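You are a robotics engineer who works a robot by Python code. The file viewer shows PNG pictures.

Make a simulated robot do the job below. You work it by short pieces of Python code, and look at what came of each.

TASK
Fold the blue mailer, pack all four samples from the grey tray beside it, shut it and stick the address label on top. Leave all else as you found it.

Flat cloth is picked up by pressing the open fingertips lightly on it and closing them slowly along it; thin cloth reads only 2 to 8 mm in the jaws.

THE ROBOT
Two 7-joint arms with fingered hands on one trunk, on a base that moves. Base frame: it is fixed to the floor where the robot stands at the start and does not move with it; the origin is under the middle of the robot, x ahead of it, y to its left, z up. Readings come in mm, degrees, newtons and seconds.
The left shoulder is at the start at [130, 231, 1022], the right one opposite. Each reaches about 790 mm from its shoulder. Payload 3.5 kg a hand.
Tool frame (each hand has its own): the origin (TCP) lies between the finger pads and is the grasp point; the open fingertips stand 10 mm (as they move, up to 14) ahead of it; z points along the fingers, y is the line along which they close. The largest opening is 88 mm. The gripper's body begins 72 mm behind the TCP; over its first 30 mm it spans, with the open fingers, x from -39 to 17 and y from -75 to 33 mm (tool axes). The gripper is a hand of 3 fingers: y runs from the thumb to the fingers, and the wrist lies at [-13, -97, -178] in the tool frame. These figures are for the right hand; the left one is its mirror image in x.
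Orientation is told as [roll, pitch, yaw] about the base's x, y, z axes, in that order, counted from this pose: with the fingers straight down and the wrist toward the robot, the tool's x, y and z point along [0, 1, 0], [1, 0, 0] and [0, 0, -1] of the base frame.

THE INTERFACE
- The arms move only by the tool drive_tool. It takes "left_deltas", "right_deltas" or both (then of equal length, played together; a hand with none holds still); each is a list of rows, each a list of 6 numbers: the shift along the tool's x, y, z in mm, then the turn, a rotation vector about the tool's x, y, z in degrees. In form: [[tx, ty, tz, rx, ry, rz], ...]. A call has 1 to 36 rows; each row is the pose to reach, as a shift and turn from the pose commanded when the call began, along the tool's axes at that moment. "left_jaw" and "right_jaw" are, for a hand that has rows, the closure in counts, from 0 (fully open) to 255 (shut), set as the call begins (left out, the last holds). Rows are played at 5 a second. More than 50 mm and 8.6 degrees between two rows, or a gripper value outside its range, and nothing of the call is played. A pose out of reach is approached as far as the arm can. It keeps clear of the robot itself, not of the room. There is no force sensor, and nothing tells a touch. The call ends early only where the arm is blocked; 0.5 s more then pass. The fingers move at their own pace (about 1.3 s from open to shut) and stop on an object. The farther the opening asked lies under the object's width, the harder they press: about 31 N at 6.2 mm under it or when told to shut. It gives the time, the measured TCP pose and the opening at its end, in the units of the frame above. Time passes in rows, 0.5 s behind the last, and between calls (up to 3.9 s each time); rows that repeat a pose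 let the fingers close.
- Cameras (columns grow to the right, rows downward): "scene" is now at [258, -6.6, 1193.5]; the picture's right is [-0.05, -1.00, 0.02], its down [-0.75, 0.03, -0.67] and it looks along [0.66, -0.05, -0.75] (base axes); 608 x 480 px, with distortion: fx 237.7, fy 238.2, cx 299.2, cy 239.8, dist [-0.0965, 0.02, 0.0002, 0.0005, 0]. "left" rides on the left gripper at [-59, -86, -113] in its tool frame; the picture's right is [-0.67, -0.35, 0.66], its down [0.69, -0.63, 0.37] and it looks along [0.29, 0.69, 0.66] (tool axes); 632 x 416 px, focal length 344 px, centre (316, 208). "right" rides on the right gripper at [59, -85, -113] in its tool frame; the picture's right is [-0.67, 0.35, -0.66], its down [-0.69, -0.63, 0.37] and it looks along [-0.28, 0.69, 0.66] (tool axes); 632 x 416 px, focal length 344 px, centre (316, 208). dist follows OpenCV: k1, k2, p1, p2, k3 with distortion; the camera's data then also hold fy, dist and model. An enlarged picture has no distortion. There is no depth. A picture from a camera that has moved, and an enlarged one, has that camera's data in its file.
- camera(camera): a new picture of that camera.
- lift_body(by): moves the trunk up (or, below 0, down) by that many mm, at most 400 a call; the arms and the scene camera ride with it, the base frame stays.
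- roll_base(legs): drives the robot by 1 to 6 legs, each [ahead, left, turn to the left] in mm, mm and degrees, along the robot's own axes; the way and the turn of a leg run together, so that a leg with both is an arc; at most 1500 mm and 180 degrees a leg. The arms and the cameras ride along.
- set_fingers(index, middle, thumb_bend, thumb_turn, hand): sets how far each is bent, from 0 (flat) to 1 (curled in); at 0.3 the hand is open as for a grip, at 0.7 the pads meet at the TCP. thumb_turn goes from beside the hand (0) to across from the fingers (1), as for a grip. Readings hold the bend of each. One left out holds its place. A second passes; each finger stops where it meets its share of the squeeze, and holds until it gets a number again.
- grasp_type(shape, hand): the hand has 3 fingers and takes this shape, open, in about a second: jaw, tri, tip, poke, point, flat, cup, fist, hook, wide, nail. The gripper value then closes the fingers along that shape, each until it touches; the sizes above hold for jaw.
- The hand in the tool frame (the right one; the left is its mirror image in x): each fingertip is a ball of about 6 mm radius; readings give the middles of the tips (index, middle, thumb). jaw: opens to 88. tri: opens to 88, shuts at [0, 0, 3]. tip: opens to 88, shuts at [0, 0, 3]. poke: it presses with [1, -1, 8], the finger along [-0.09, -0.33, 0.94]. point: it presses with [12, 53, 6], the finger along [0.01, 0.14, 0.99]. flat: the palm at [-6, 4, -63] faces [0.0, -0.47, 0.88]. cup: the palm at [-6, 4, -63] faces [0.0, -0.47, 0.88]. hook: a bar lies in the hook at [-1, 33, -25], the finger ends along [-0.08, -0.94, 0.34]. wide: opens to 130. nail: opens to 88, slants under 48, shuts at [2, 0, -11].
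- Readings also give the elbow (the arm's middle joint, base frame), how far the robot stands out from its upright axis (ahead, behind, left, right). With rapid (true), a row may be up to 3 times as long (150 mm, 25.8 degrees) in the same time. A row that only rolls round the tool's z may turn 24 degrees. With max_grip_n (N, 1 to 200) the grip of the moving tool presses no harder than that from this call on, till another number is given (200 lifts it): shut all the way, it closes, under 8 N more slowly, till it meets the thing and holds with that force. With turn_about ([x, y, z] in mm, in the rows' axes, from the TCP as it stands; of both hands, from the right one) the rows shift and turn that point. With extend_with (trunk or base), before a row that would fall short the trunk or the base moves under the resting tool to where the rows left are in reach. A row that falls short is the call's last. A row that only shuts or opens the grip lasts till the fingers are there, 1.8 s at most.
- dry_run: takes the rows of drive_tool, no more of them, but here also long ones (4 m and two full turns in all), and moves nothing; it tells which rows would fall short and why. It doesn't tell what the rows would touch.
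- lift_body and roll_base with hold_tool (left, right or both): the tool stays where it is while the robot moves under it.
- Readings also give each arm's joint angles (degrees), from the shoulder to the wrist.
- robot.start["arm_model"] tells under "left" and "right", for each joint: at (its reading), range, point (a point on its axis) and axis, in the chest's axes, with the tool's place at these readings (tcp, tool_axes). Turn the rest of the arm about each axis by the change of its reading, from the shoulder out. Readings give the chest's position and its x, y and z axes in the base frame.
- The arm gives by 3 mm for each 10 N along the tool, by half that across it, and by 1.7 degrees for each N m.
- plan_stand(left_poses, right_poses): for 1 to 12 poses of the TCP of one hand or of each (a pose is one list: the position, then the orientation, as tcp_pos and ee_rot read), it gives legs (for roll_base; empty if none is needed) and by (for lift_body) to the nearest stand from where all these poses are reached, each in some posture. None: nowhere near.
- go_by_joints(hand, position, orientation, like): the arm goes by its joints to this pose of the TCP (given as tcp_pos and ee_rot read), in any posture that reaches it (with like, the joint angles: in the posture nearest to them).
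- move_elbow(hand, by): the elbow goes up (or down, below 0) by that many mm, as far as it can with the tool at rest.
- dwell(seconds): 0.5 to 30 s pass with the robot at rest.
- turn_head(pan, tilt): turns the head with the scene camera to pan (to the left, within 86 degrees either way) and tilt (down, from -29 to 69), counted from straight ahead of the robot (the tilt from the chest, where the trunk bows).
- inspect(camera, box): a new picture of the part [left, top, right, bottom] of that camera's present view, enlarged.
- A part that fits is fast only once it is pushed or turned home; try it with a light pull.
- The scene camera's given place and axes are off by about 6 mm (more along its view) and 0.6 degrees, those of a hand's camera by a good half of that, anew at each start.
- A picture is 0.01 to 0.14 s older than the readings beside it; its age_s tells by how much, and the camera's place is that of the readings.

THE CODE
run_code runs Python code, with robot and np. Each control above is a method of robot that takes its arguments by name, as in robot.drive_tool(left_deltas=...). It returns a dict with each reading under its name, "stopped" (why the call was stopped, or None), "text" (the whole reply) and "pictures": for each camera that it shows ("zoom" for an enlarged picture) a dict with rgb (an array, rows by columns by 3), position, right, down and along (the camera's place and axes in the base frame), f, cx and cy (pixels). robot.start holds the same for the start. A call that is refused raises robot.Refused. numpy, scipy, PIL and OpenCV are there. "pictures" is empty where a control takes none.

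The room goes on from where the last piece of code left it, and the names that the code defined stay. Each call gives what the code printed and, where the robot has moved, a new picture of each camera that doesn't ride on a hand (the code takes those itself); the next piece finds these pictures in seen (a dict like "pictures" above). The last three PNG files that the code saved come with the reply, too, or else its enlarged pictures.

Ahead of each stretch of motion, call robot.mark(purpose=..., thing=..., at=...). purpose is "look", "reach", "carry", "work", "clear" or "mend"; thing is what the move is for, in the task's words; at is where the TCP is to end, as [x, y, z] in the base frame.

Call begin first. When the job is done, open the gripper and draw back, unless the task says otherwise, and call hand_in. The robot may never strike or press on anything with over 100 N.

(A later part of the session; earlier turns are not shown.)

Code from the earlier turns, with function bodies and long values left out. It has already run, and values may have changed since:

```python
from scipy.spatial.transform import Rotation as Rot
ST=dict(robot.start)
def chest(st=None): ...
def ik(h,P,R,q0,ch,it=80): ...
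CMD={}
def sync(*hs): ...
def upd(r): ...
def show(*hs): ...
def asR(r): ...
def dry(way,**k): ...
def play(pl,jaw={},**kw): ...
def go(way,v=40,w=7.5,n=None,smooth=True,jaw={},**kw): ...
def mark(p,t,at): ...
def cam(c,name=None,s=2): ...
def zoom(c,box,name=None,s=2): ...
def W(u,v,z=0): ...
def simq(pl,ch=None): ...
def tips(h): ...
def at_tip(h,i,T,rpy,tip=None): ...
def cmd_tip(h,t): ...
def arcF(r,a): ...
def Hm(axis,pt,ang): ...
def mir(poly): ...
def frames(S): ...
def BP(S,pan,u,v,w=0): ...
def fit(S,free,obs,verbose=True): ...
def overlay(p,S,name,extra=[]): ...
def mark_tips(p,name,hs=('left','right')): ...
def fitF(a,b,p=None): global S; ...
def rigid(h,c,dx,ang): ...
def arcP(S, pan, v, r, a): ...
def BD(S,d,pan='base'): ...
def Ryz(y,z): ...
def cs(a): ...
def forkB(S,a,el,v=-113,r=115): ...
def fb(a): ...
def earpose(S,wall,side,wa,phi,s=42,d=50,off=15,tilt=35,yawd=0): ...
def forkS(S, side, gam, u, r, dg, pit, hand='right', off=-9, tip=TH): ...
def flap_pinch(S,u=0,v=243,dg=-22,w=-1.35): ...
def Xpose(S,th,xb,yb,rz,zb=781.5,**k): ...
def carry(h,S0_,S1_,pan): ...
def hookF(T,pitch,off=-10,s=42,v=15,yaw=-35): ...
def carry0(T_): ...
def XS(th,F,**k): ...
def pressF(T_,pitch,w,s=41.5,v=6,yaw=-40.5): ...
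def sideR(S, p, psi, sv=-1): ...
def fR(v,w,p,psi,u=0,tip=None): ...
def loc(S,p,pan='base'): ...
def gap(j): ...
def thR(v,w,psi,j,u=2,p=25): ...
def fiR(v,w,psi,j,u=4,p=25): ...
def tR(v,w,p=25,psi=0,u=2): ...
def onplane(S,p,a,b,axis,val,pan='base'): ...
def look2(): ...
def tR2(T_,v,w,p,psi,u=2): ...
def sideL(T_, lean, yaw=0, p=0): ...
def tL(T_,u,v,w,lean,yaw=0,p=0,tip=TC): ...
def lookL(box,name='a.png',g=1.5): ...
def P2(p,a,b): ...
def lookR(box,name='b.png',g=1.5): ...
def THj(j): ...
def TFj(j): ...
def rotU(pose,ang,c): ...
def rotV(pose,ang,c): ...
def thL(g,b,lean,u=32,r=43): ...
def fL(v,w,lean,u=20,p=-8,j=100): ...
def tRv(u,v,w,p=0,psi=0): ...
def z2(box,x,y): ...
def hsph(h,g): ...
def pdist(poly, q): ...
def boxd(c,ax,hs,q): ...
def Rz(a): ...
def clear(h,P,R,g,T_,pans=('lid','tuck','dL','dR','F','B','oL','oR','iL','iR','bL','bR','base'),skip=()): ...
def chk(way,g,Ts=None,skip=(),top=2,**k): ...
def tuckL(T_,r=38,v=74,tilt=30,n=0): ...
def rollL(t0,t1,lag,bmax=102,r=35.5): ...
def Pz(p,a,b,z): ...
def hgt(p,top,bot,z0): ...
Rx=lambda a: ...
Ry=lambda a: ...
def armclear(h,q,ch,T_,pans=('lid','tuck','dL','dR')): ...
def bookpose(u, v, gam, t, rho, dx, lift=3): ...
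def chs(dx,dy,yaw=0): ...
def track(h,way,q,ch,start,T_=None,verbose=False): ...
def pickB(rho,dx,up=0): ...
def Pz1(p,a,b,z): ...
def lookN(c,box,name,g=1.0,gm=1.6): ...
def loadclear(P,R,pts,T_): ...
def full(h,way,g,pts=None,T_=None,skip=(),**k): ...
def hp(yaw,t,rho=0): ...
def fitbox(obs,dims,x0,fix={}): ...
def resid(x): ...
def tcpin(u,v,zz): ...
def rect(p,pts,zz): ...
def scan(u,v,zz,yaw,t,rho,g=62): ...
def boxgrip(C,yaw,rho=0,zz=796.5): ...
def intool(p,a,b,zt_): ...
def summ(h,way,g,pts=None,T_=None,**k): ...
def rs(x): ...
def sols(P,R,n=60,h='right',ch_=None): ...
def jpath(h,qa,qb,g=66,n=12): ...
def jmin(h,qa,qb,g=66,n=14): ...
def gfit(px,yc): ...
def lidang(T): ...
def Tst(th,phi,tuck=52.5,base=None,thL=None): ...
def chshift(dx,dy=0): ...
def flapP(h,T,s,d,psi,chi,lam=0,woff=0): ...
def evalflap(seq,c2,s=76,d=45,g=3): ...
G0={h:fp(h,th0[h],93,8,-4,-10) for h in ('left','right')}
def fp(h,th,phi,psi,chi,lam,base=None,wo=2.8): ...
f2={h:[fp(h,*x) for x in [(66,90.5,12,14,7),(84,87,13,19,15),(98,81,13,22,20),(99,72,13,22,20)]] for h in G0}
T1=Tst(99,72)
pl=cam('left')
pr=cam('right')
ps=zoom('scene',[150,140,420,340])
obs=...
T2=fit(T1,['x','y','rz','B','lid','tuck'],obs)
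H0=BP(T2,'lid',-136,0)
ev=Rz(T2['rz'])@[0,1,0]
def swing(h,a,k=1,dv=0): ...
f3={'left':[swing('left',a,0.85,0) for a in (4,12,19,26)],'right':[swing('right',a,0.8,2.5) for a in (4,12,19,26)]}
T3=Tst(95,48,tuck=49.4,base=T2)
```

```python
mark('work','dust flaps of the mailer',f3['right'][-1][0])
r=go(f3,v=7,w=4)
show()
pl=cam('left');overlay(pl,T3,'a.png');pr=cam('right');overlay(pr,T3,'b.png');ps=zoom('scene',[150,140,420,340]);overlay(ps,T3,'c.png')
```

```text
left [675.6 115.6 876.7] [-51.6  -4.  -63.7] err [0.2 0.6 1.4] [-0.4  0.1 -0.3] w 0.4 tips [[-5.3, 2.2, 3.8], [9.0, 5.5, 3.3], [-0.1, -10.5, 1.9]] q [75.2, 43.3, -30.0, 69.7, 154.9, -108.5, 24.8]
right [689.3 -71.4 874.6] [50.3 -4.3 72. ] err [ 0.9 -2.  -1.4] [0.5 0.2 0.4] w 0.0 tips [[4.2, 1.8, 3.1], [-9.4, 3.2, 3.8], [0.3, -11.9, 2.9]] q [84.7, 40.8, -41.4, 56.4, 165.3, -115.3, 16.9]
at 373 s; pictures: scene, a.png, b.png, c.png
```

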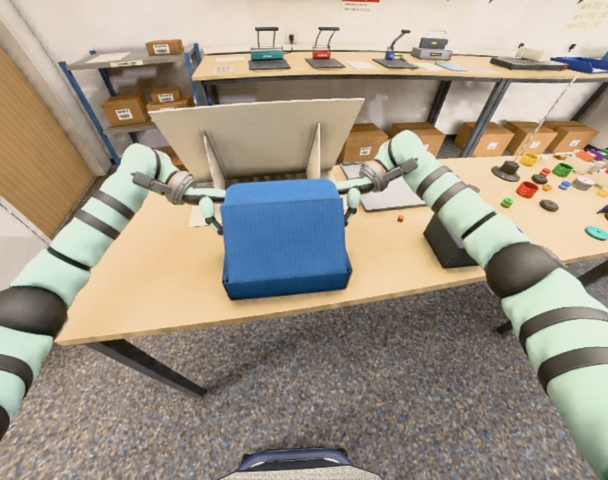

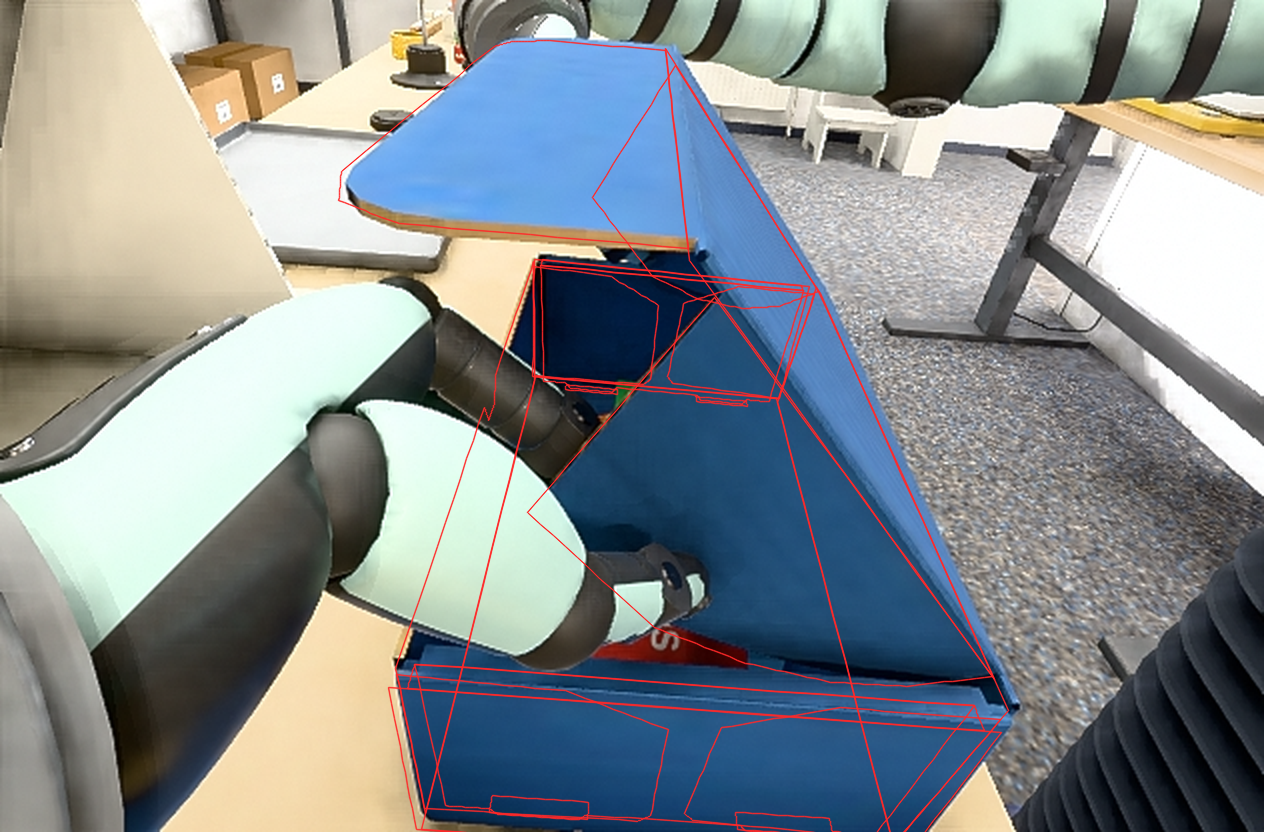

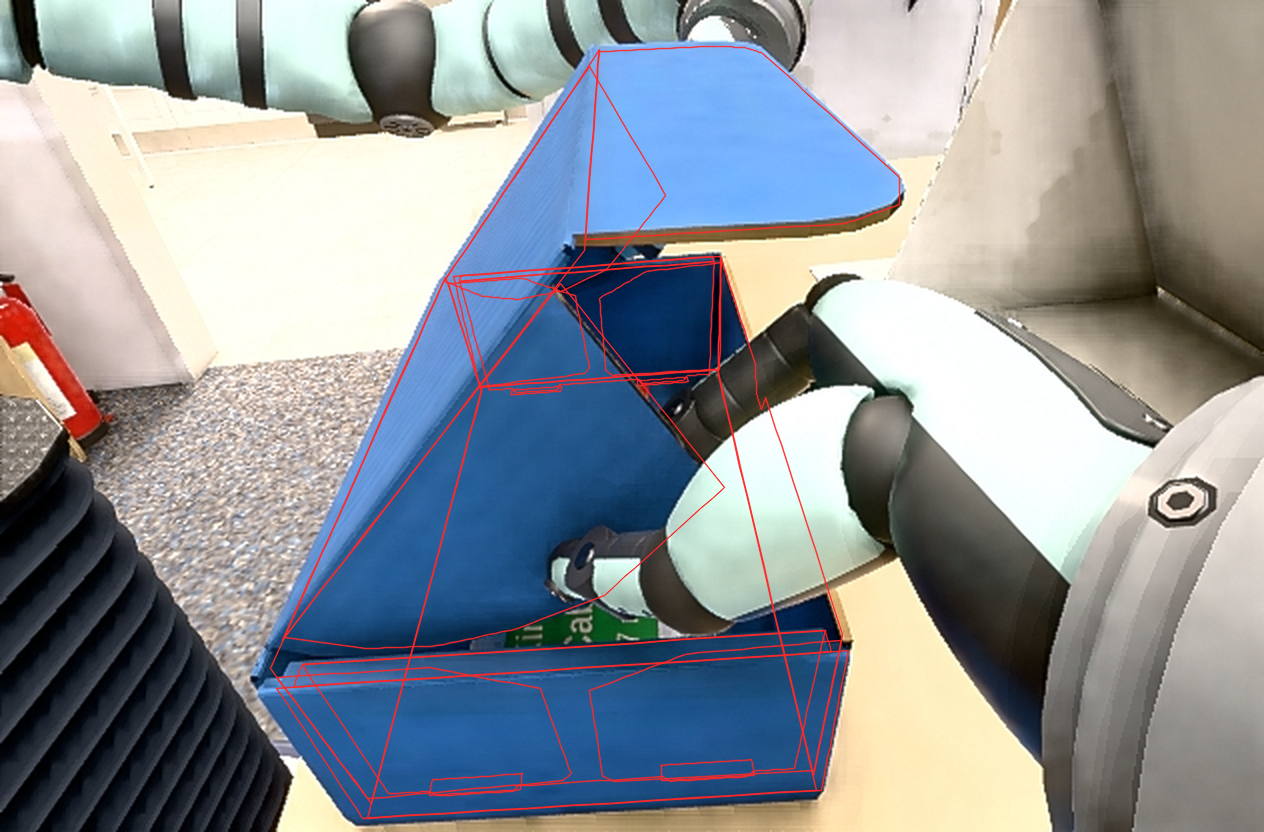

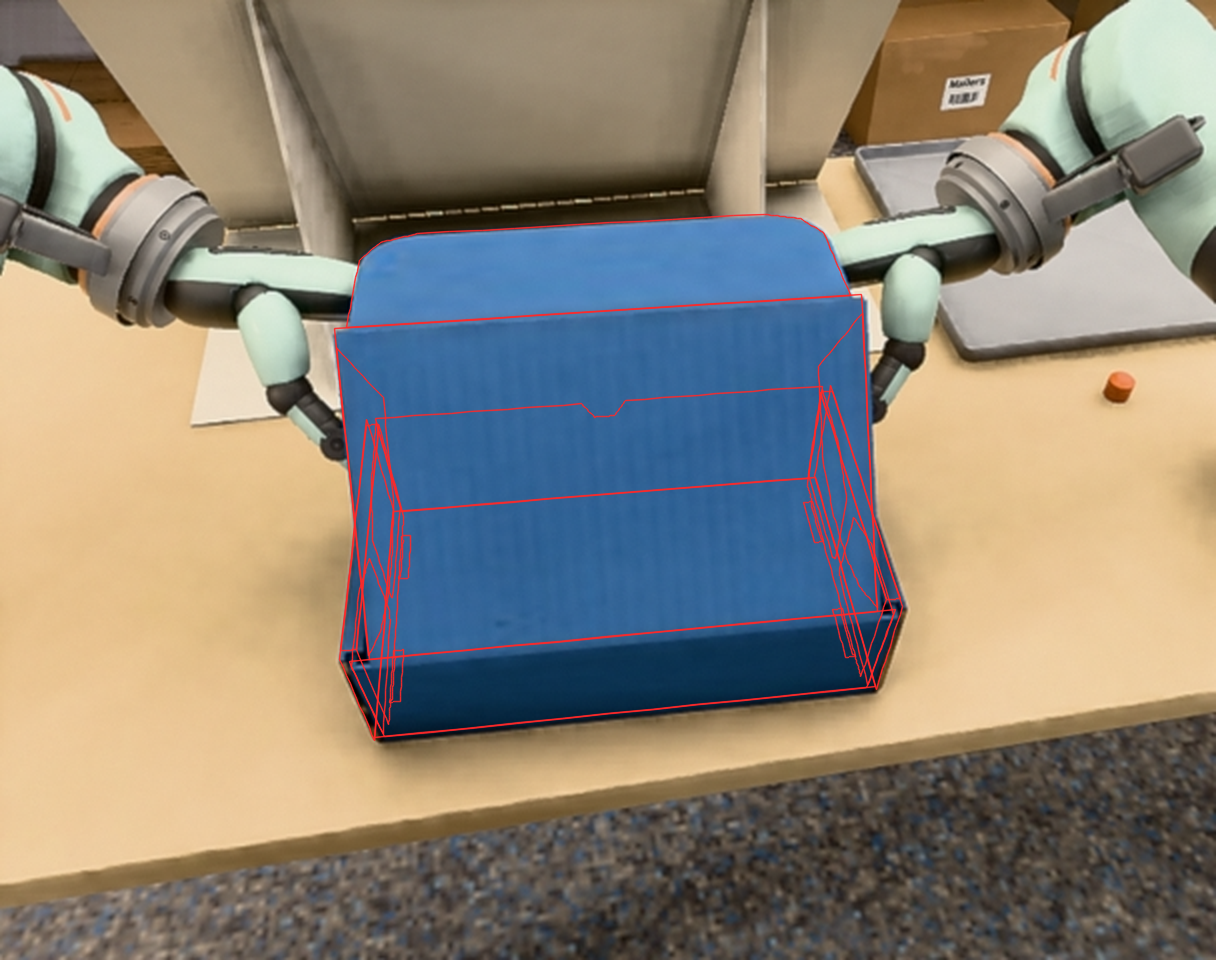

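```python
za=lookN('left',[290,250,530,408],'a.png',0.6) ;zb=lookN('right',[110,250,350,408],'b.png',0.6)
obs=[(('lid',-266,103),ps,334,331),(('lid',-266,-103),ps,864,297),(('lid',-266,103),pl,700,256),(('lid',-266,-103),pl,673,46),(('lid',-266,-103),pr,567,247),(('lid',-266,103),pr,594,45),
(('oL',68,183),pl,398,665),(('oL',-68,183),pl,1013,716),(('oL',68,115),pl,428,818),(('oR',68,-183),pr,849,648),(('oR',-68,-183),pr,260,692),(('oR',68,-115),pr,818,797),(('oR',-68,-115),pr,358,824),(('base',-66,115),ps,378,741),(('base',-66,-115),ps,879,691),
(('dL',-259,104),pl,722,298),(('dR',-259,-104),pr,557,287)]
T4=fit(T3,['x','y','z','rx','ry','rz','B','lid'],obs);print(lidang(T4),180-T4['B']-T4['lid'])
```

```text
{'x': 667.1, 'y': 19.4, 'z': 783.2, 'rz': 4.6, 'ry': -0.3, 'rx': -0.2, 'F': 89.0, 'B': 85.6, 'FeL': 90.0, 'FeR': 90.0, 'lid': 47.8, 'dR': 95.0, 'BeR': 90.0, 'BeL': 90.0, 'dL': 95.0, 'oR': 90.0, 'bR': 90.0, 'iR': 90.0, 'oL': 90.0, 'iL': 90.0, 'bL': 90.0, 'tuck': 49.4} res [4. 3. 1. 4. 8. 6. 8. 3. 4. 5. 2. 5. 6. 4. 7. 5. 5.]
46.90476683016509 46.590093580713734
at 373 s; pictures: a.png, b.png
```

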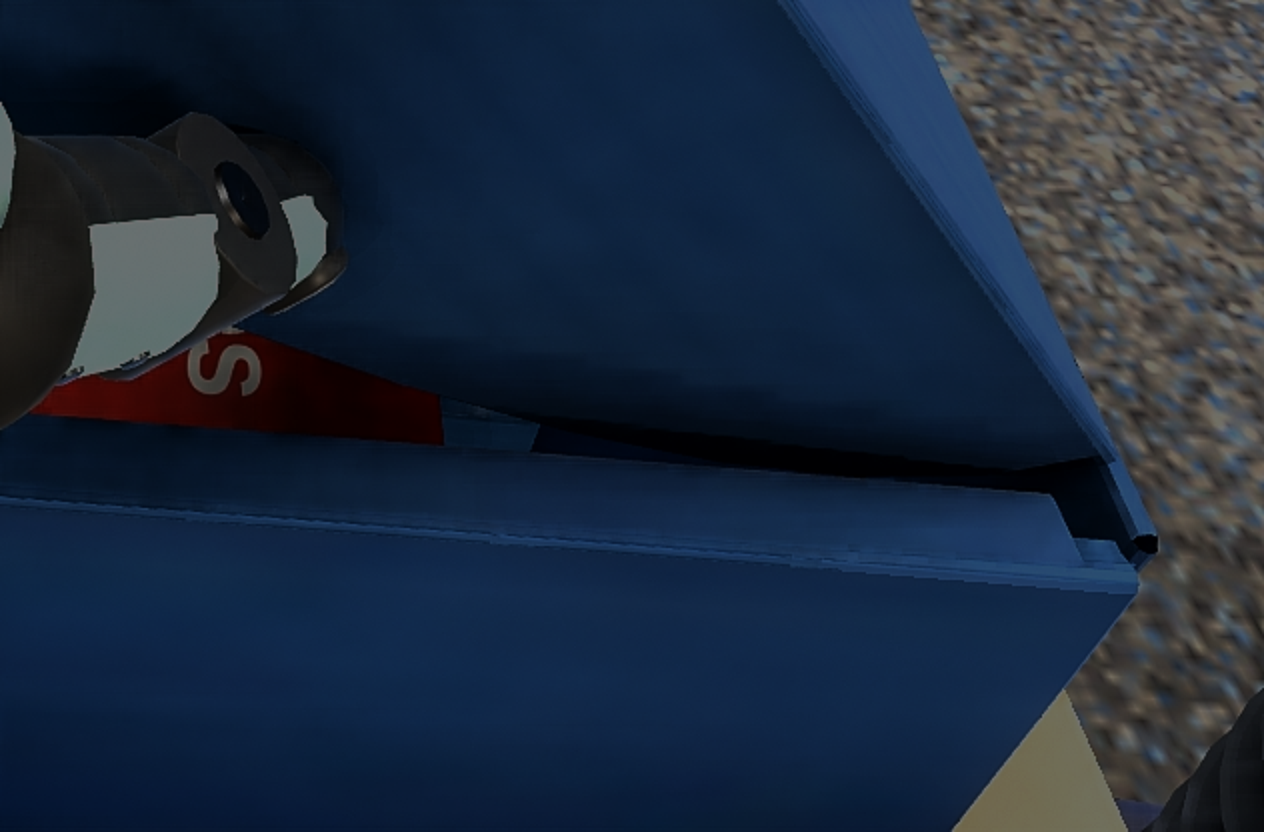

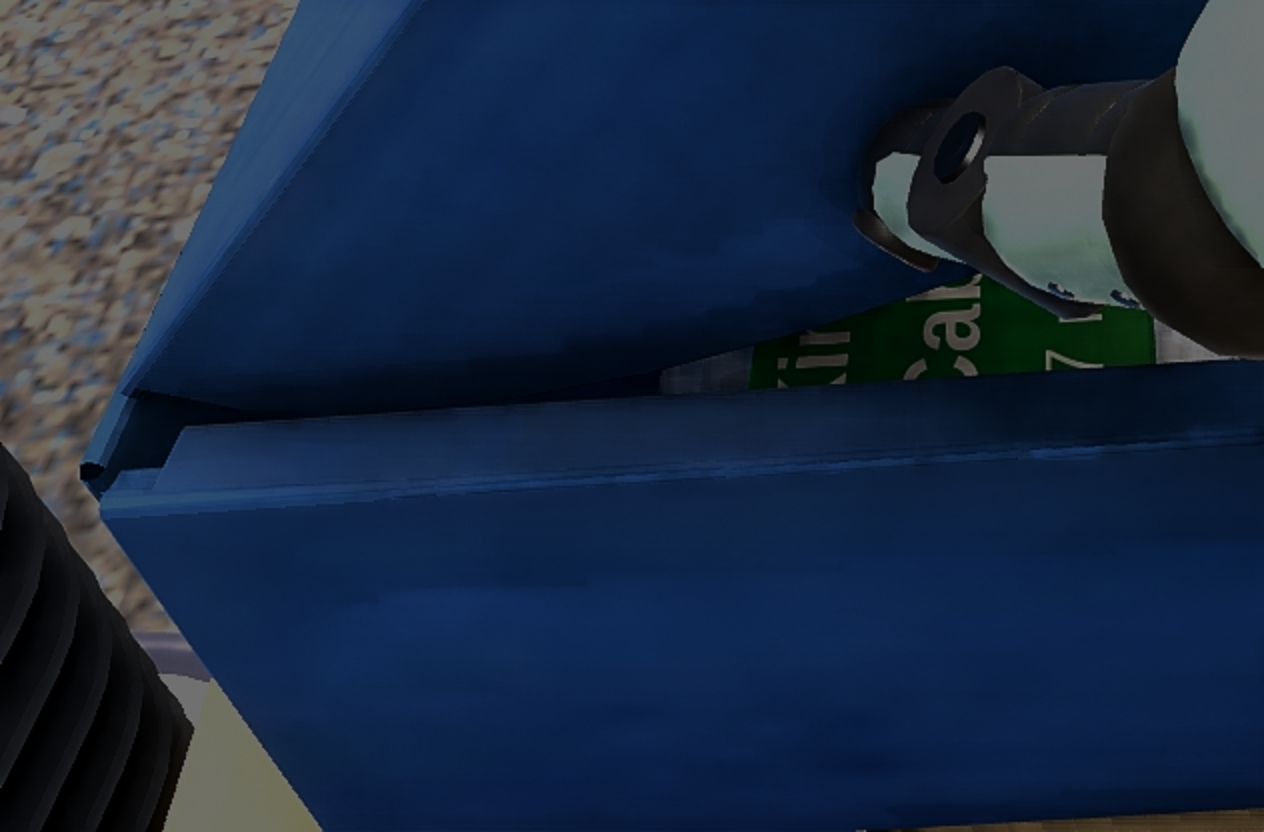

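```python
H0=BP(T4,'lid',-136,0);ev=Rz(T4['rz'])@[0,1,0];eu=Rz(T4['rz'])@[1,0,0]
f4={'left':[swing('left',5,0.6,0.5)],'right':[swing('right',5,0.3,0)]}
for h in G0: f4[h]=[(f4[h][0][0]-[0,0,1.0],f4[h][0][1])]
dry(f4,v=4,w=4)
mark('work','dust flaps of the mailer',f4['right'][-1][0])
r=go(f4,v=4,w=4)
show()
T5=dict(T4);T5.update(z=781.5,rx=0,ry=0);T5=Tst(93,42,tuck=49.4,base=T5)
pl=cam('left');overlay(pl,T5,'a.png');pr=cam('right');overlay(pr,T5,'b.png')
def topP(T,r_,v,pitch=0,tipy=41,off=7.5):
    c=BP(T,'tuck',-266.3-r_,v,-off);R=hp(T['rz'],pitch);return c-R@[-2,tipy,3],R
P0,R0=CMD['right'];W1=P0-48*R0[:,2]
Ph,Rh=topP(T5,38,-3)
way=[(P0-R0[:,2]*2,R0),(W1,R0),(W1+[-5,-52,22],asR([36,-4,62])),(np.array([700,-160,985.]),asR([16,0,36])),(np.array([678,-70,995.]),asR([4,0,12])),(Ph+[0,0,24],Rh)]
vv=[1.3,18,26,32,36,28]
full('right',way,54,T_=T5,v=vv,w=7);dry({'right':way},v=vv,w=7)
```

```text
3 rows: every row is in reach
left fingertips at the last pose, as now bent (base frame): [[673.0, 112.0, 869.0], [682.0, 113.0, 858.0], [671.0, 124.0, 865.0]]
right fingertips at the last pose, as now bent (base frame): [[687.0, -67.0, 867.0], [695.0, -68.0, 857.0], [685.0, -80.0, 863.0]]
left [678.4 118.6 867.3] [-54.4  -2.8 -63.6] err [1.4 3.  0.6] [-0.3  0.2 -0.3] w 0.0 tips [[-5.3, 2.2, 3.8], [9.0, 5.5, 3.3], [-1.8, -10.1, 2.6]] q [75.5, 42.2, -31.2, 65.8, 157.3, -110.7, 25.2]
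right [689.8 -69.  866.4] [51.3 -3.7 71.9] err [-0.3  0.3 -1.2] [ 0.3 -0.2  0.4] w 0.0 tips [[4.2, 1.8, 3.1], [-9.1, 4.2, 2.9], [1.6, -12.6, 2.8]] q [83.0, 37.7, -36.4, 53.9, 162.7, -119.5, 19.9]
0 [691. -70. 868.] [(4, 'tuck', 'b1'), (6, 'dR', 'th')]  (51, 'disp', 2) 0.1 [  83.   37.  -35.   52.  162. -121.   21.]
1 [695. -71. 871.] [(1, 'tuck', 'rootI'), (7, 'dR', 'th')]  (54, 'disp', 2) 0.0 
2 [712. -75. 883.] [(-2, 'tuck', 'rootI'), (13, 'dR', 'th')]  (65, 'stand', 6) 0.2 
3 [725. -82. 896.] [(-2, 'tuck', 'pipI'), (21, 'dR', 'th')]  (57, 'stand', 6) 0.0 
4 [724. -97. 905.] [(-9, 'tuck', 'pipI'), (18, 'dR', 'tipI')]  (73, 'stand', 6) 0.0 [  88.   35.  -23.   43.  156. -132.   26.]
5 [ 722. -121.  912.] [(10, 'tuck', 'pipI'), (21, 'dR', 'tipI')]  (71, 'disp', 2) 0.1 
6 [ 720. -136.  921.] [(25, 'tuck', 'dipI'), (33, 'dR', 'tipI')]  (76, 'disp', 2) 0.0 
7 [ 717. -144.  935.] [(36, 'tuck', 'dipI'), (40, 'lid', 'tipI')]  (91, 'disp', 2) 0.0 
8 [ 713. -151.  951.] [(48, 'lid', 'tipI'), (48, 'tuck', 'tipI')]  (110, 'disp', 2) 0.0 [  79.   51.  -17.   79.  136. -114.   36.]
9 [ 708. -156.  968.] [(58, 'lid', 'tipI'), (60, 'tuck', 'tipI')]  (126, 'disp', 1) 0.0 
10 [ 703. -159.  980.] [(67, 'lid', 'tipI'), (69, 'tuck', 'tipI')]  (141, 'disp', 1) 0.0 
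11 [ 698. -159.  986.] [(70, 'lid', 'tipI'), (73, 'tuck', 'tipI')]  (153, 'disp', 10) 0.0 
12 [ 691. -143.  990.] [(62, 'lid', 'tipI'), (64, 'tuck', 'tipI')]  (158, 'disp', 10) 0.1 [  84.   61.  -24.  102.  117. -109.   66.]
13 [ 684. -116.  993.] [(50, 'lid', 'tipI'), (51, 'tuck', 'tipI')]  (161, 'disp', 10) 0.0 
14 [679. -85. 995.] [(47, 'lid', 'tipM'), (47, 'tuck', 'tipM')]  (165, 'disp', 10) 0.0 
15 [678. -59. 994.] [(46, 'tuck', 'tipM'), (47, 'lid', 'tipM')]  (169, 'disp', 10) 0.0 
16 [680. -33. 989.] [(41, 'tuck', 'tipM'), (42, 'lid', 'tipM')]  (168, 'disp', 10) 0.0 [ 105.   50.  -49.  106.  108. -120.  107.]
17 [683.  -7. 979.] [(32, 'tuck', 'tipM'), (35, 'lid', 'tipM')]  (169, 'disp', 10) 0.0 
18 [689.  20. 966.] [(21, 'tuck', 'tipI'), (29, 'lid', 'tipI')]  (158, 'lid', 3) 0.0 [ 109.   39.  -56.   99.  104. -122.  114.]
19 rows: every row is in reach
right fingertips at the last pose, as now bent (base frame): [[692.0, 23.0, 962.0], [695.0, 11.0, 962.0], [678.0, 20.0, 962.0]]
at 374 s; pictures: scene, a.png, b.png
```

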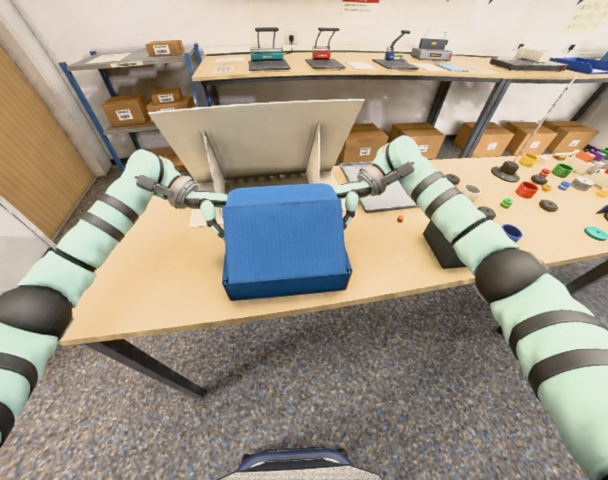

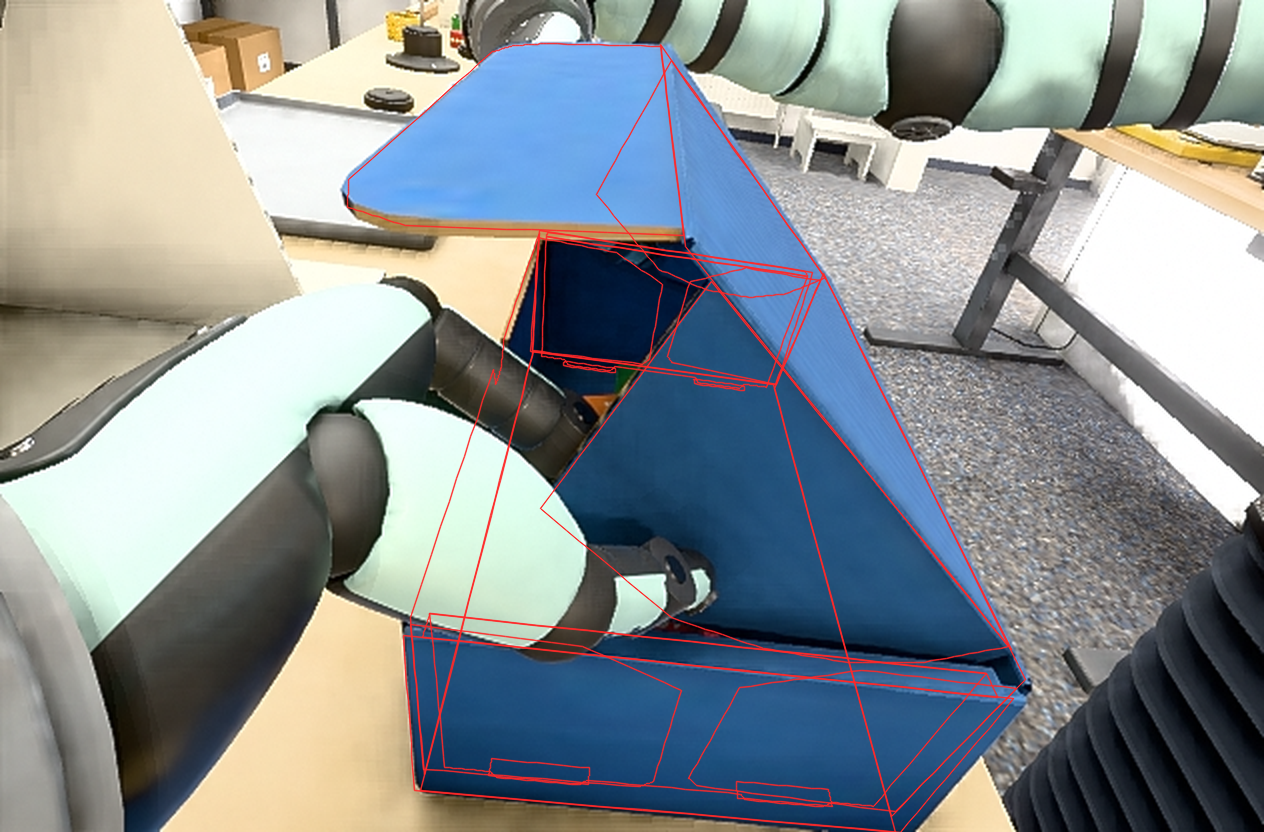

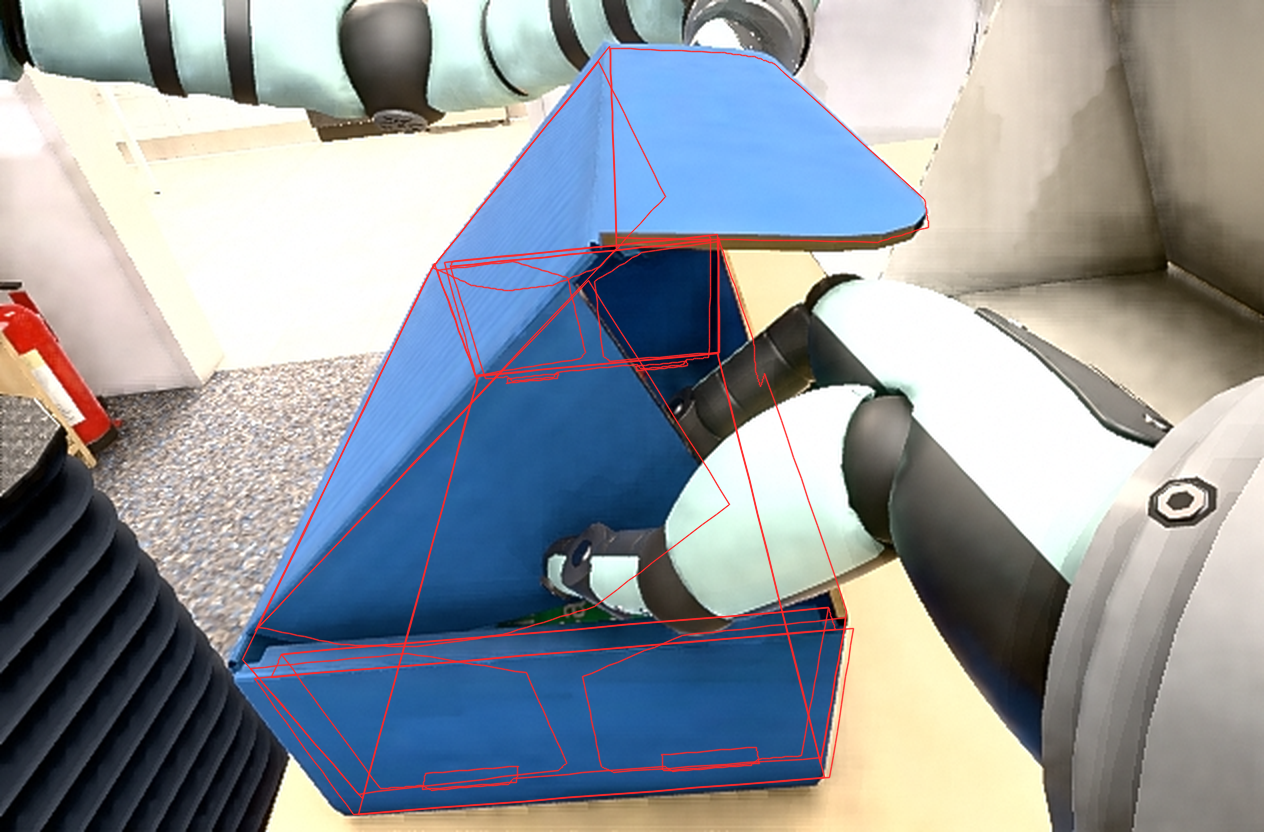

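```python
def uvz(a,b,c): return eu*a+ev*b+np.array([0,0,c])
W1=P0+uvz(44,-11,13)
way=[(P0+uvz(1,0,1),R0),(W1,R0),(W1+uvz(-2,-50,5),asR([43,-4,68])),(np.array([712,-158,945.]),asR([24,-2,48])),(np.array([690,-100,990.]),asR([8,0,20])),(np.array([684,-25,985.]),asR([2,0,8])),(Ph+[0,0,24],Rh)]
vv=[1.5,18,26,32,36,36,28]
T5b=dict(T5);T5b['dR']=90
full('right',way,46,T_=T5b,v=vv,w=7);dry({'right':way},v=vv,w=7)
```

```text
0 [691. -69. 869.] [(0, 'dR', 'th'), (4, 'tuck', 'b1')]  (52, 'disp', 2) 0.1 [  83.   37.  -35.   52.  162. -121.   21.]
1 [707. -71. 873.] [(-1, 'tuck', 'rootI'), (3, 'dR', 'th')]  (65, 'disp', 2) 0.1 
2 [730. -74. 878.] [(8, 'dR', 'th'), (9, 'tuck', 'prI')]  (56, 'stand', 6) 0.2 
3 [736. -85. 882.] [(12, 'tuck', 'pipI'), (19, 'F', 'tipM')]  (61, 'stand', 6) 0.2 
4 [ 737. -117.  884.] [(20, 'tuck', 'pipI'), (21, 'dR', 'tipI')]  (76, 'disp', 2) 0.0 [  91.   35.  -28.   33.  158. -133.   17.]
5 [ 736. -134.  890.] [(29, 'tuck', 'pipI'), (33, 'dR', 'tipI')]  (68, 'disp', 2) 0.1 
6 [ 731. -145.  903.] [(35, 'tuck', 'pipI'), (43, 'dR', 'tipI')]  (75, 'disp', 2) 0.2 
7 [ 723. -153.  921.] [(46, 'tuck', 'dipI'), (50, 'dR', 'tipI')]  (93, 'disp', 2) 0.0 
8 [ 715. -157.  938.] [(53, 'tuck', 'dipI'), (54, 'lid', 'tipI')]  (113, 'disp', 2) 0.0 [  78.   55.  -22.   80.  136. -106.   30.]
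9 [ 709. -157.  951.] [(55, 'lid', 'tipI'), (56, 'dR', 'tipI')]  (131, 'disp', 2) 0.0 
10 [ 704. -150.  964.] [(53, 'lid', 'tipI'), (56, 'dR', 'tipI')]  (148, 'disp', 1) 0.0 
11 [ 699. -138.  976.] [(50, 'lid', 'tipI'), (52, 'tuck', 'tipI')]  (161, 'disp', 1) 0.1 
12 [ 694. -122.  986.] [(47, 'lid', 'tipI'), (49, 'tuck', 'tipI')]  (167, 'disp', 10) 0.1 [  88.   62.  -32.  103.  115. -101.   66.]
13 [ 690. -103.  990.] [(45, 'lid', 'tipI'), (45, 'tuck', 'tipI')]  (172, 'disp', 10) 0.2 
14 [687. -73. 989.] [(41, 'tuck', 'tipM'), (42, 'lid', 'tipM')]  (174, 'disp', 10) 0.0 
15 [684. -33. 986.] [(38, 'tuck', 'tipM'), (39, 'lid', 'tipM')]  (179, 'disp', 10) 0.0 
16 [685.  -4. 979.] [(32, 'tuck', 'tipM'), (34, 'lid', 'tipM')]  (178, 'lid', 4) 0.0 [ 111.   46.  -57.  102.  106. -117.  110.]
17 [689.  20. 966.] [(20, 'tuck', 'tipI'), (26, 'lid', 'tipM')]  (165, 'lid', 3) 0.0 [ 112.   41.  -60.   99.  104. -117.  113.]
18 rows: every row is in reach
right fingertips at the last pose, as now bent (base frame): [[692.0, 23.0, 962.0], [695.0, 11.0, 962.0], [678.0, 20.0, 962.0]]
at 374 s; pictures: scene
```

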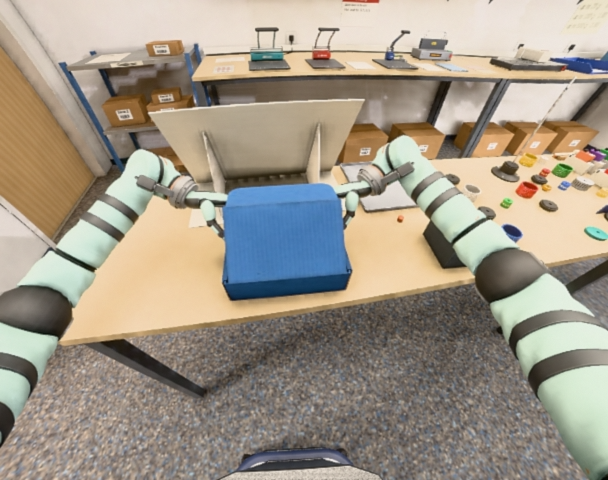

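```python
way=[(P0+uvz(1,0,0.3),R0),(P0+uvz(24,-7,3.5),R0),(W1,R0),(W1+uvz(-2,-50,5),asR([43,-4,68])),(np.array([712,-158,945.]),asR([24,-2,48])),(np.array([690,-100,990.]),asR([8,0,20])),(np.array([684,-25,985.]),asR([2,0,8])),(Ph+[0,0,24],Rh)]
vv=[0.8,16,20,26,32,36,36,28]
mark('reach','tuck flap of the lid',Ph)
r=go({'right':way},v=vv,w=7,jaw={'right':178})
show()
pl=cam('left');overlay(pl,T5,'a.png');pr=cam('right');overlay(pr,T5,'b.png');ps=zoom('scene',[150,140,420,340]);overlay(ps,T5,'c.png')
```

```text
left [677.1 116.3 867. ] [-54.4  -2.6 -63.1] err [0.1 0.7 0.3] [-0.1  0.2  0.2] w 1.5 tips [[-4.9, 3.1, 2.9], [9.0, 5.5, 3.3], [-1.1, -7.9, 2.1]] q [75.1, 42.3, -31.0, 66.6, 156.7, -109.9, 25.4]
right [732.6 -76.7 875.1] [52.  -3.6 71.5] err [ 43.8 -96.9 -91. ] [45.5 31.1 63.6] w 38.1 tips [[4.9, 25.1, 2.8], [-9.9, 25.1, 3.4], [-1.1, -26.2, 2.4]] q [100.2, 24.3, -27.4, 9.3, 161.2, -142.9, 16.3]
at 377 s; pictures: scene, a.png, b.png, c.png
```

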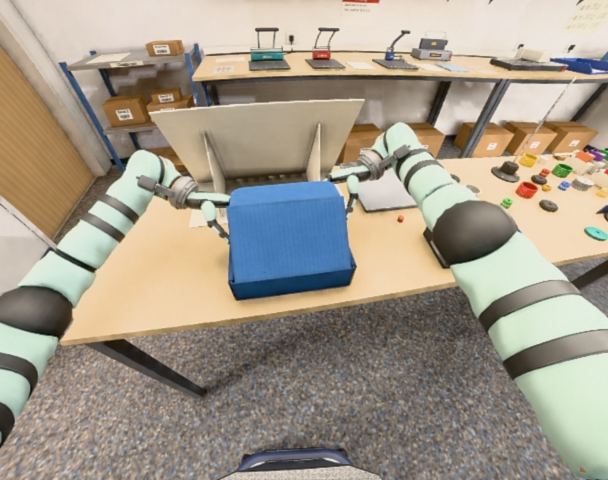

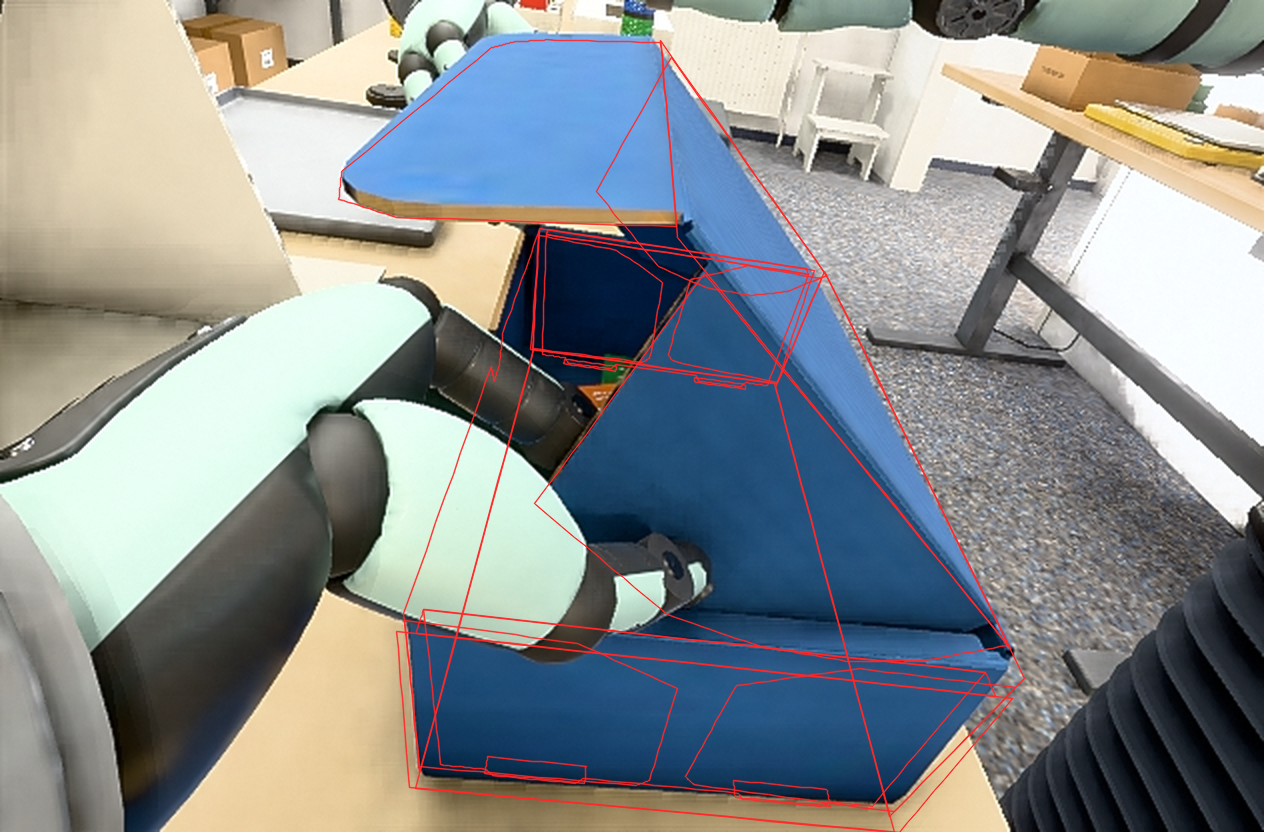

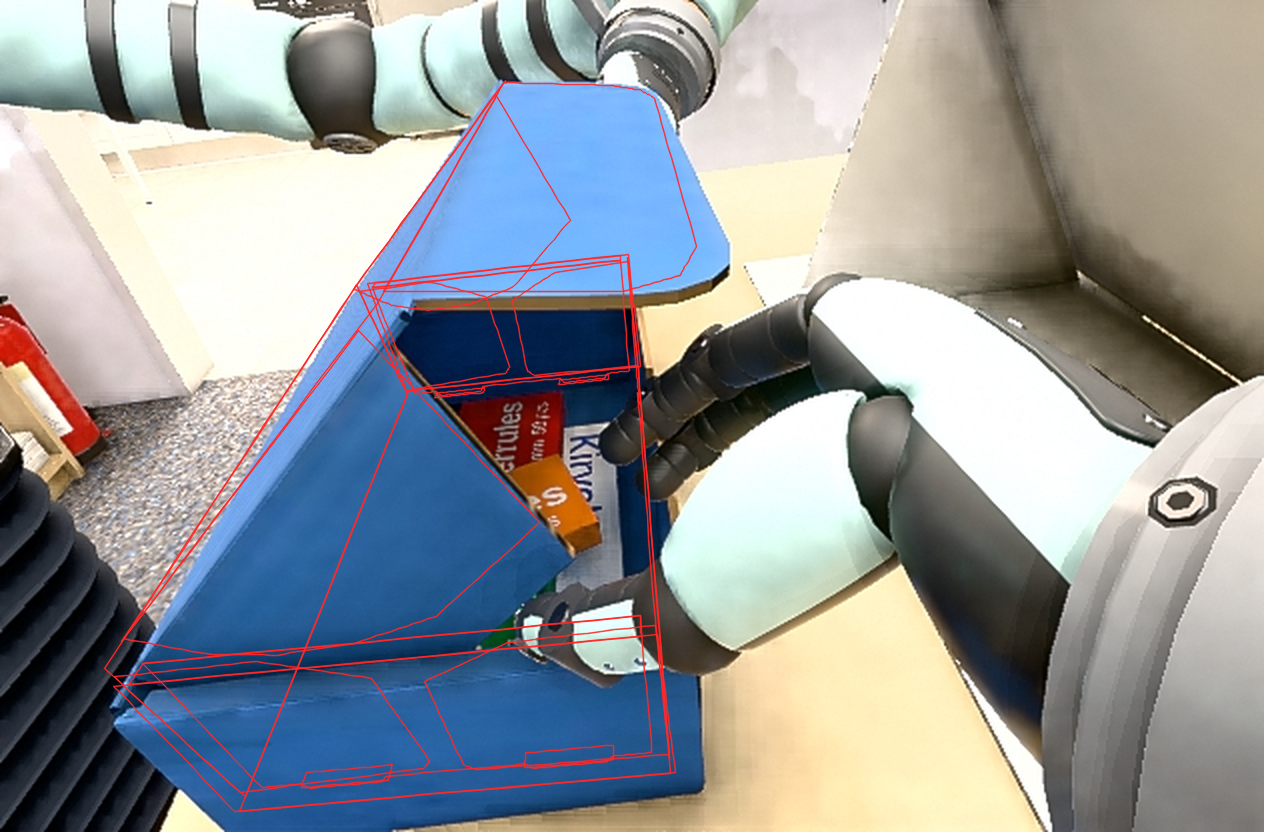

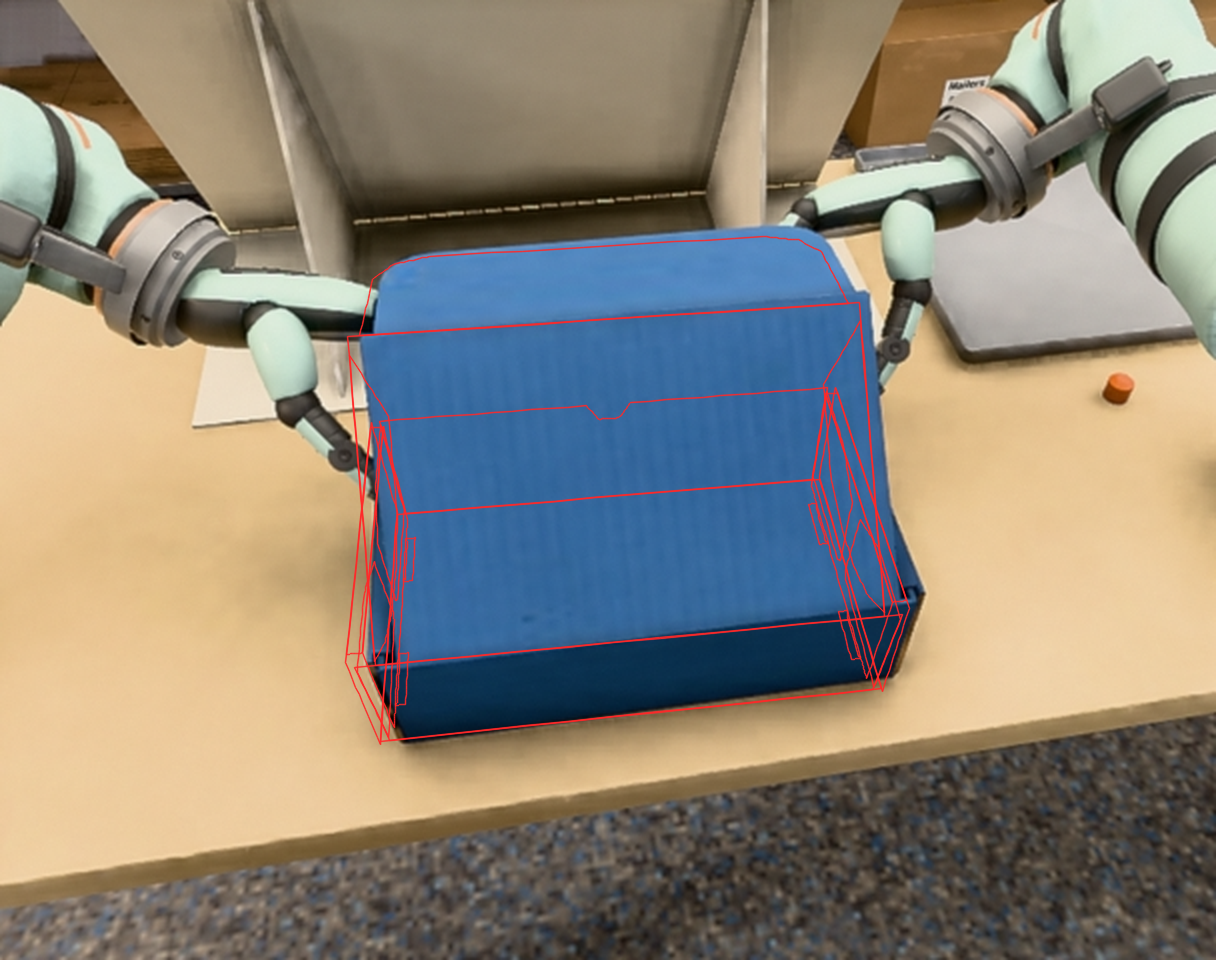

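```python
print(r['text'][-700:])
sync('right')
obs=[(('lid',-266,103),ps,360,337),(('lid',-266,-103),ps,868,293),(('lid',-266,103),pl,687,222),(('lid',-266,-103),pl,660,38),(('lid',-266,-103),pr,403,315),(('lid',-266,103),pr,503,82),
(('oL',68,183),pl,406,620),(('oL',-68,183),pl,1008,668),(('oL',68,115),pl,424,775),(('oL',-68,115),pl,893,803),(('oR',-68,-183),pr,117,724),(('oR',68,-115),pr,702,791),(('base',-66,115),ps,403,742),(('base',-66,-115),ps,894,677),
(('dL',-259,104),pl,708,262),(('dR',-259,-104),pr,394,343),(('dR',-238,-162),pr,574,557),(('tuck',-311,97.7),pl,400,209),(('tuck',-311,-97.7),pr,680,295)]
T6=fit(T5,['x','y','z','rz','B','lid','tuck','dR'],obs);print(lidang(T6))
overlay(pr,T6,'b.png')
print([loc(T6,t,'dR') for t in tips('right')]);print([loc(T6,t,'dL') for t in tips('left')])
P0,R0=CMD['right']
way=[(P0+uvz(5,-14,4),asR([46,-4,70])),(P0+uvz(3,-55,14),asR([38,-4,64])),(np.array([712,-162,945.]),asR([22,-2,46])),(np.array([690,-105,990.]),asR([8,0,20])),(np.array([684,-30,985.]),asR([2,0,8])),(topP(T6,38,-3)[0]+[0,0,24],topP(T6,38,-3)[1])]
vv=[12,24,32,36,36,28]
full('right',way,50,T_=T6,v=vv,w=7);dry({'right':way},v=vv,w=7)
```

```text
_shape: wide
right_bend: [0.52, 0.53, 0.54, 1.0]
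right_fingertips: [[4.9, 25.1, 2.8], [-9.9, 25.1, 3.4], [-1.1, -26.2, 2.4]]
right_joint angles: [100.2, 24.3, -27.4, 9.3, 161.2, -142.9, 16.3]
right_elbow: [550.3, -218.6, 998.0]
right hand out of reach, approached as far as the arm can: row 4 (row 4: the arm is stretched; short by 6.0 mm and 0.0 degrees)
right joints allow a turn about the tool's z of: [0.0, 0.0]
trunk travel left (down, up): [-101.0, 354.0]
robot x, y, heading: [115.2, 20.8, 0.1]
stands out: [786.0, 258.0, 437.0, 309.0]
chest position: [187.5, 16.0, 1009.5]
chest axes: [[0.9447, 0.0038, -0.3279], [-0.0041, 1.0, -0.0002], [0.3279, 0.0015, 0.9447]]
head pan, tilt: [-3.3, 29.2]
{'x': 669.7, 'y': 12.9, 'z': 779.6, 'rz': 6.8, 'ry': 0.0, 'rx': 0.0, 'F': 89.0, 'B': 88.0, 'FeL': 90.0, 'FeR': 90.0, 'lid': 48.9, 'dR': 85.9, 'BeR': 90.0, 'BeL': 90.0, 'dL': 93.0, 'oR': 90.0, 'bR': 90.0, 'iR': 90.0, 'oL': 90.0, 'iL': 90.0, 'bL': 90.0, 'tuck': 50.4} res [ 3.  2.  5. 17.  5.  3.  8.  7.  1.  2.  5.  5.  2.  2.  5.  3.  2.  7.
 22.]
43.13810451029626
[array([-250.2, -165.8,   35.3]), array([-247.9, -180.5,   33.3]), array([-231.5, -162.4,  -13.3])]
[array([-212.7,  146.2,    2.8]), array([-210.9,  160.4,    2.1]), array([-209.7,  147.2,   -8.6])]
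0 [738. -86. 878.] [(9, 'tuck', 'prI'), (13, 'dR', 'th')]  (63, 'stand', 6) 1.2 [ 103.   24.  -29.    4.  157. -140.    9.]
1 [ 739. -105.  882.] [(12, 'tuck', 'pipI'), (14, 'dR', 'tipI')]  (75, 'stand', 6) 11.3 
2 [ 740. -130.  888.] [(21, 'dR', 'tipI'), (22, 'tuck', 'pipI')]  (94, 'stand', 6) 22.5 
3 [ 737. -143.  899.] [(30, 'tuck', 'pipI'), (32, 'dR', 'tipI')]  (102, 'stand', 6) 38.4 
4 [ 728. -153.  916.] [(41, 'tuck', 'pipI'), (42, 'dR', 'tipI')]  (111, 'stand', 6) 57.8 [ 108.   32.  -10.    4.  127. -138.    7.]
5 [ 718. -160.  934.] [(49, 'dR', 'tipI'), (49, 'tuck', 'dipI')]  (120, 'stand', 6) 77.6 
6 [ 710. -162.  949.] [(51, 'lid', 'tipI'), (52, 'dR', 'tipI')]  (126, 'stand', 6) 94.6 
7 [ 704. -155.  962.] [(50, 'lid', 'tipI'), (52, 'dR', 'tipI')]  (126, 'stand', 6) 108.5 
8 [ 699. -143.  976.] [(47, 'lid', 'tipI'), (50, 'tuck', 'tipI')]  (128, 'stand', 6) 120.6 [ 120.   30.    3.    4.   93. -134.   23.]
9 [ 694. -126.  986.] [(45, 'lid', 'tipI'), (47, 'tuck', 'tipI')]  (133, 'stand', 6) 130.5 
10 [ 690. -106.  990.] [(44, 'lid', 'tipI'), (44, 'tuck', 'tipI')]  (143, 'stand', 6) 138.1 
11 [687. -75. 989.] [(40, 'tuck', 'tipM'), (41, 'lid', 'tipM')]  (152, 'stand', 6) 140.0 
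12 [684. -36. 986.] [(38, 'lid', 'tipM'), (38, 'tuck', 'tipM')]  (157, 'stand', 6) 134.5 [ 131.    8.   -1.    4.   61. -127.   57.]
13 [686.  -8. 979.] [(32, 'tuck', 'tipM'), (33, 'lid', 'tipM')]  (153, 'stand', 6) 126.0 
14 [692.  15. 966.] [(21, 'tuck', 'tipI'), (27, 'lid', 'tipI')]  (142, 'stand', 6) 116.3 [ 131.   -0.   -1.    4.   51. -121.   63.]
15 rows: every row is in reach
right fingertips at the last pose, as now bent (base frame): [[713.0, 23.0, 964.0], [715.0, 10.0, 964.0], [663.0, 12.0, 964.0]]
at 377 s; pictures: scene, b.png
```

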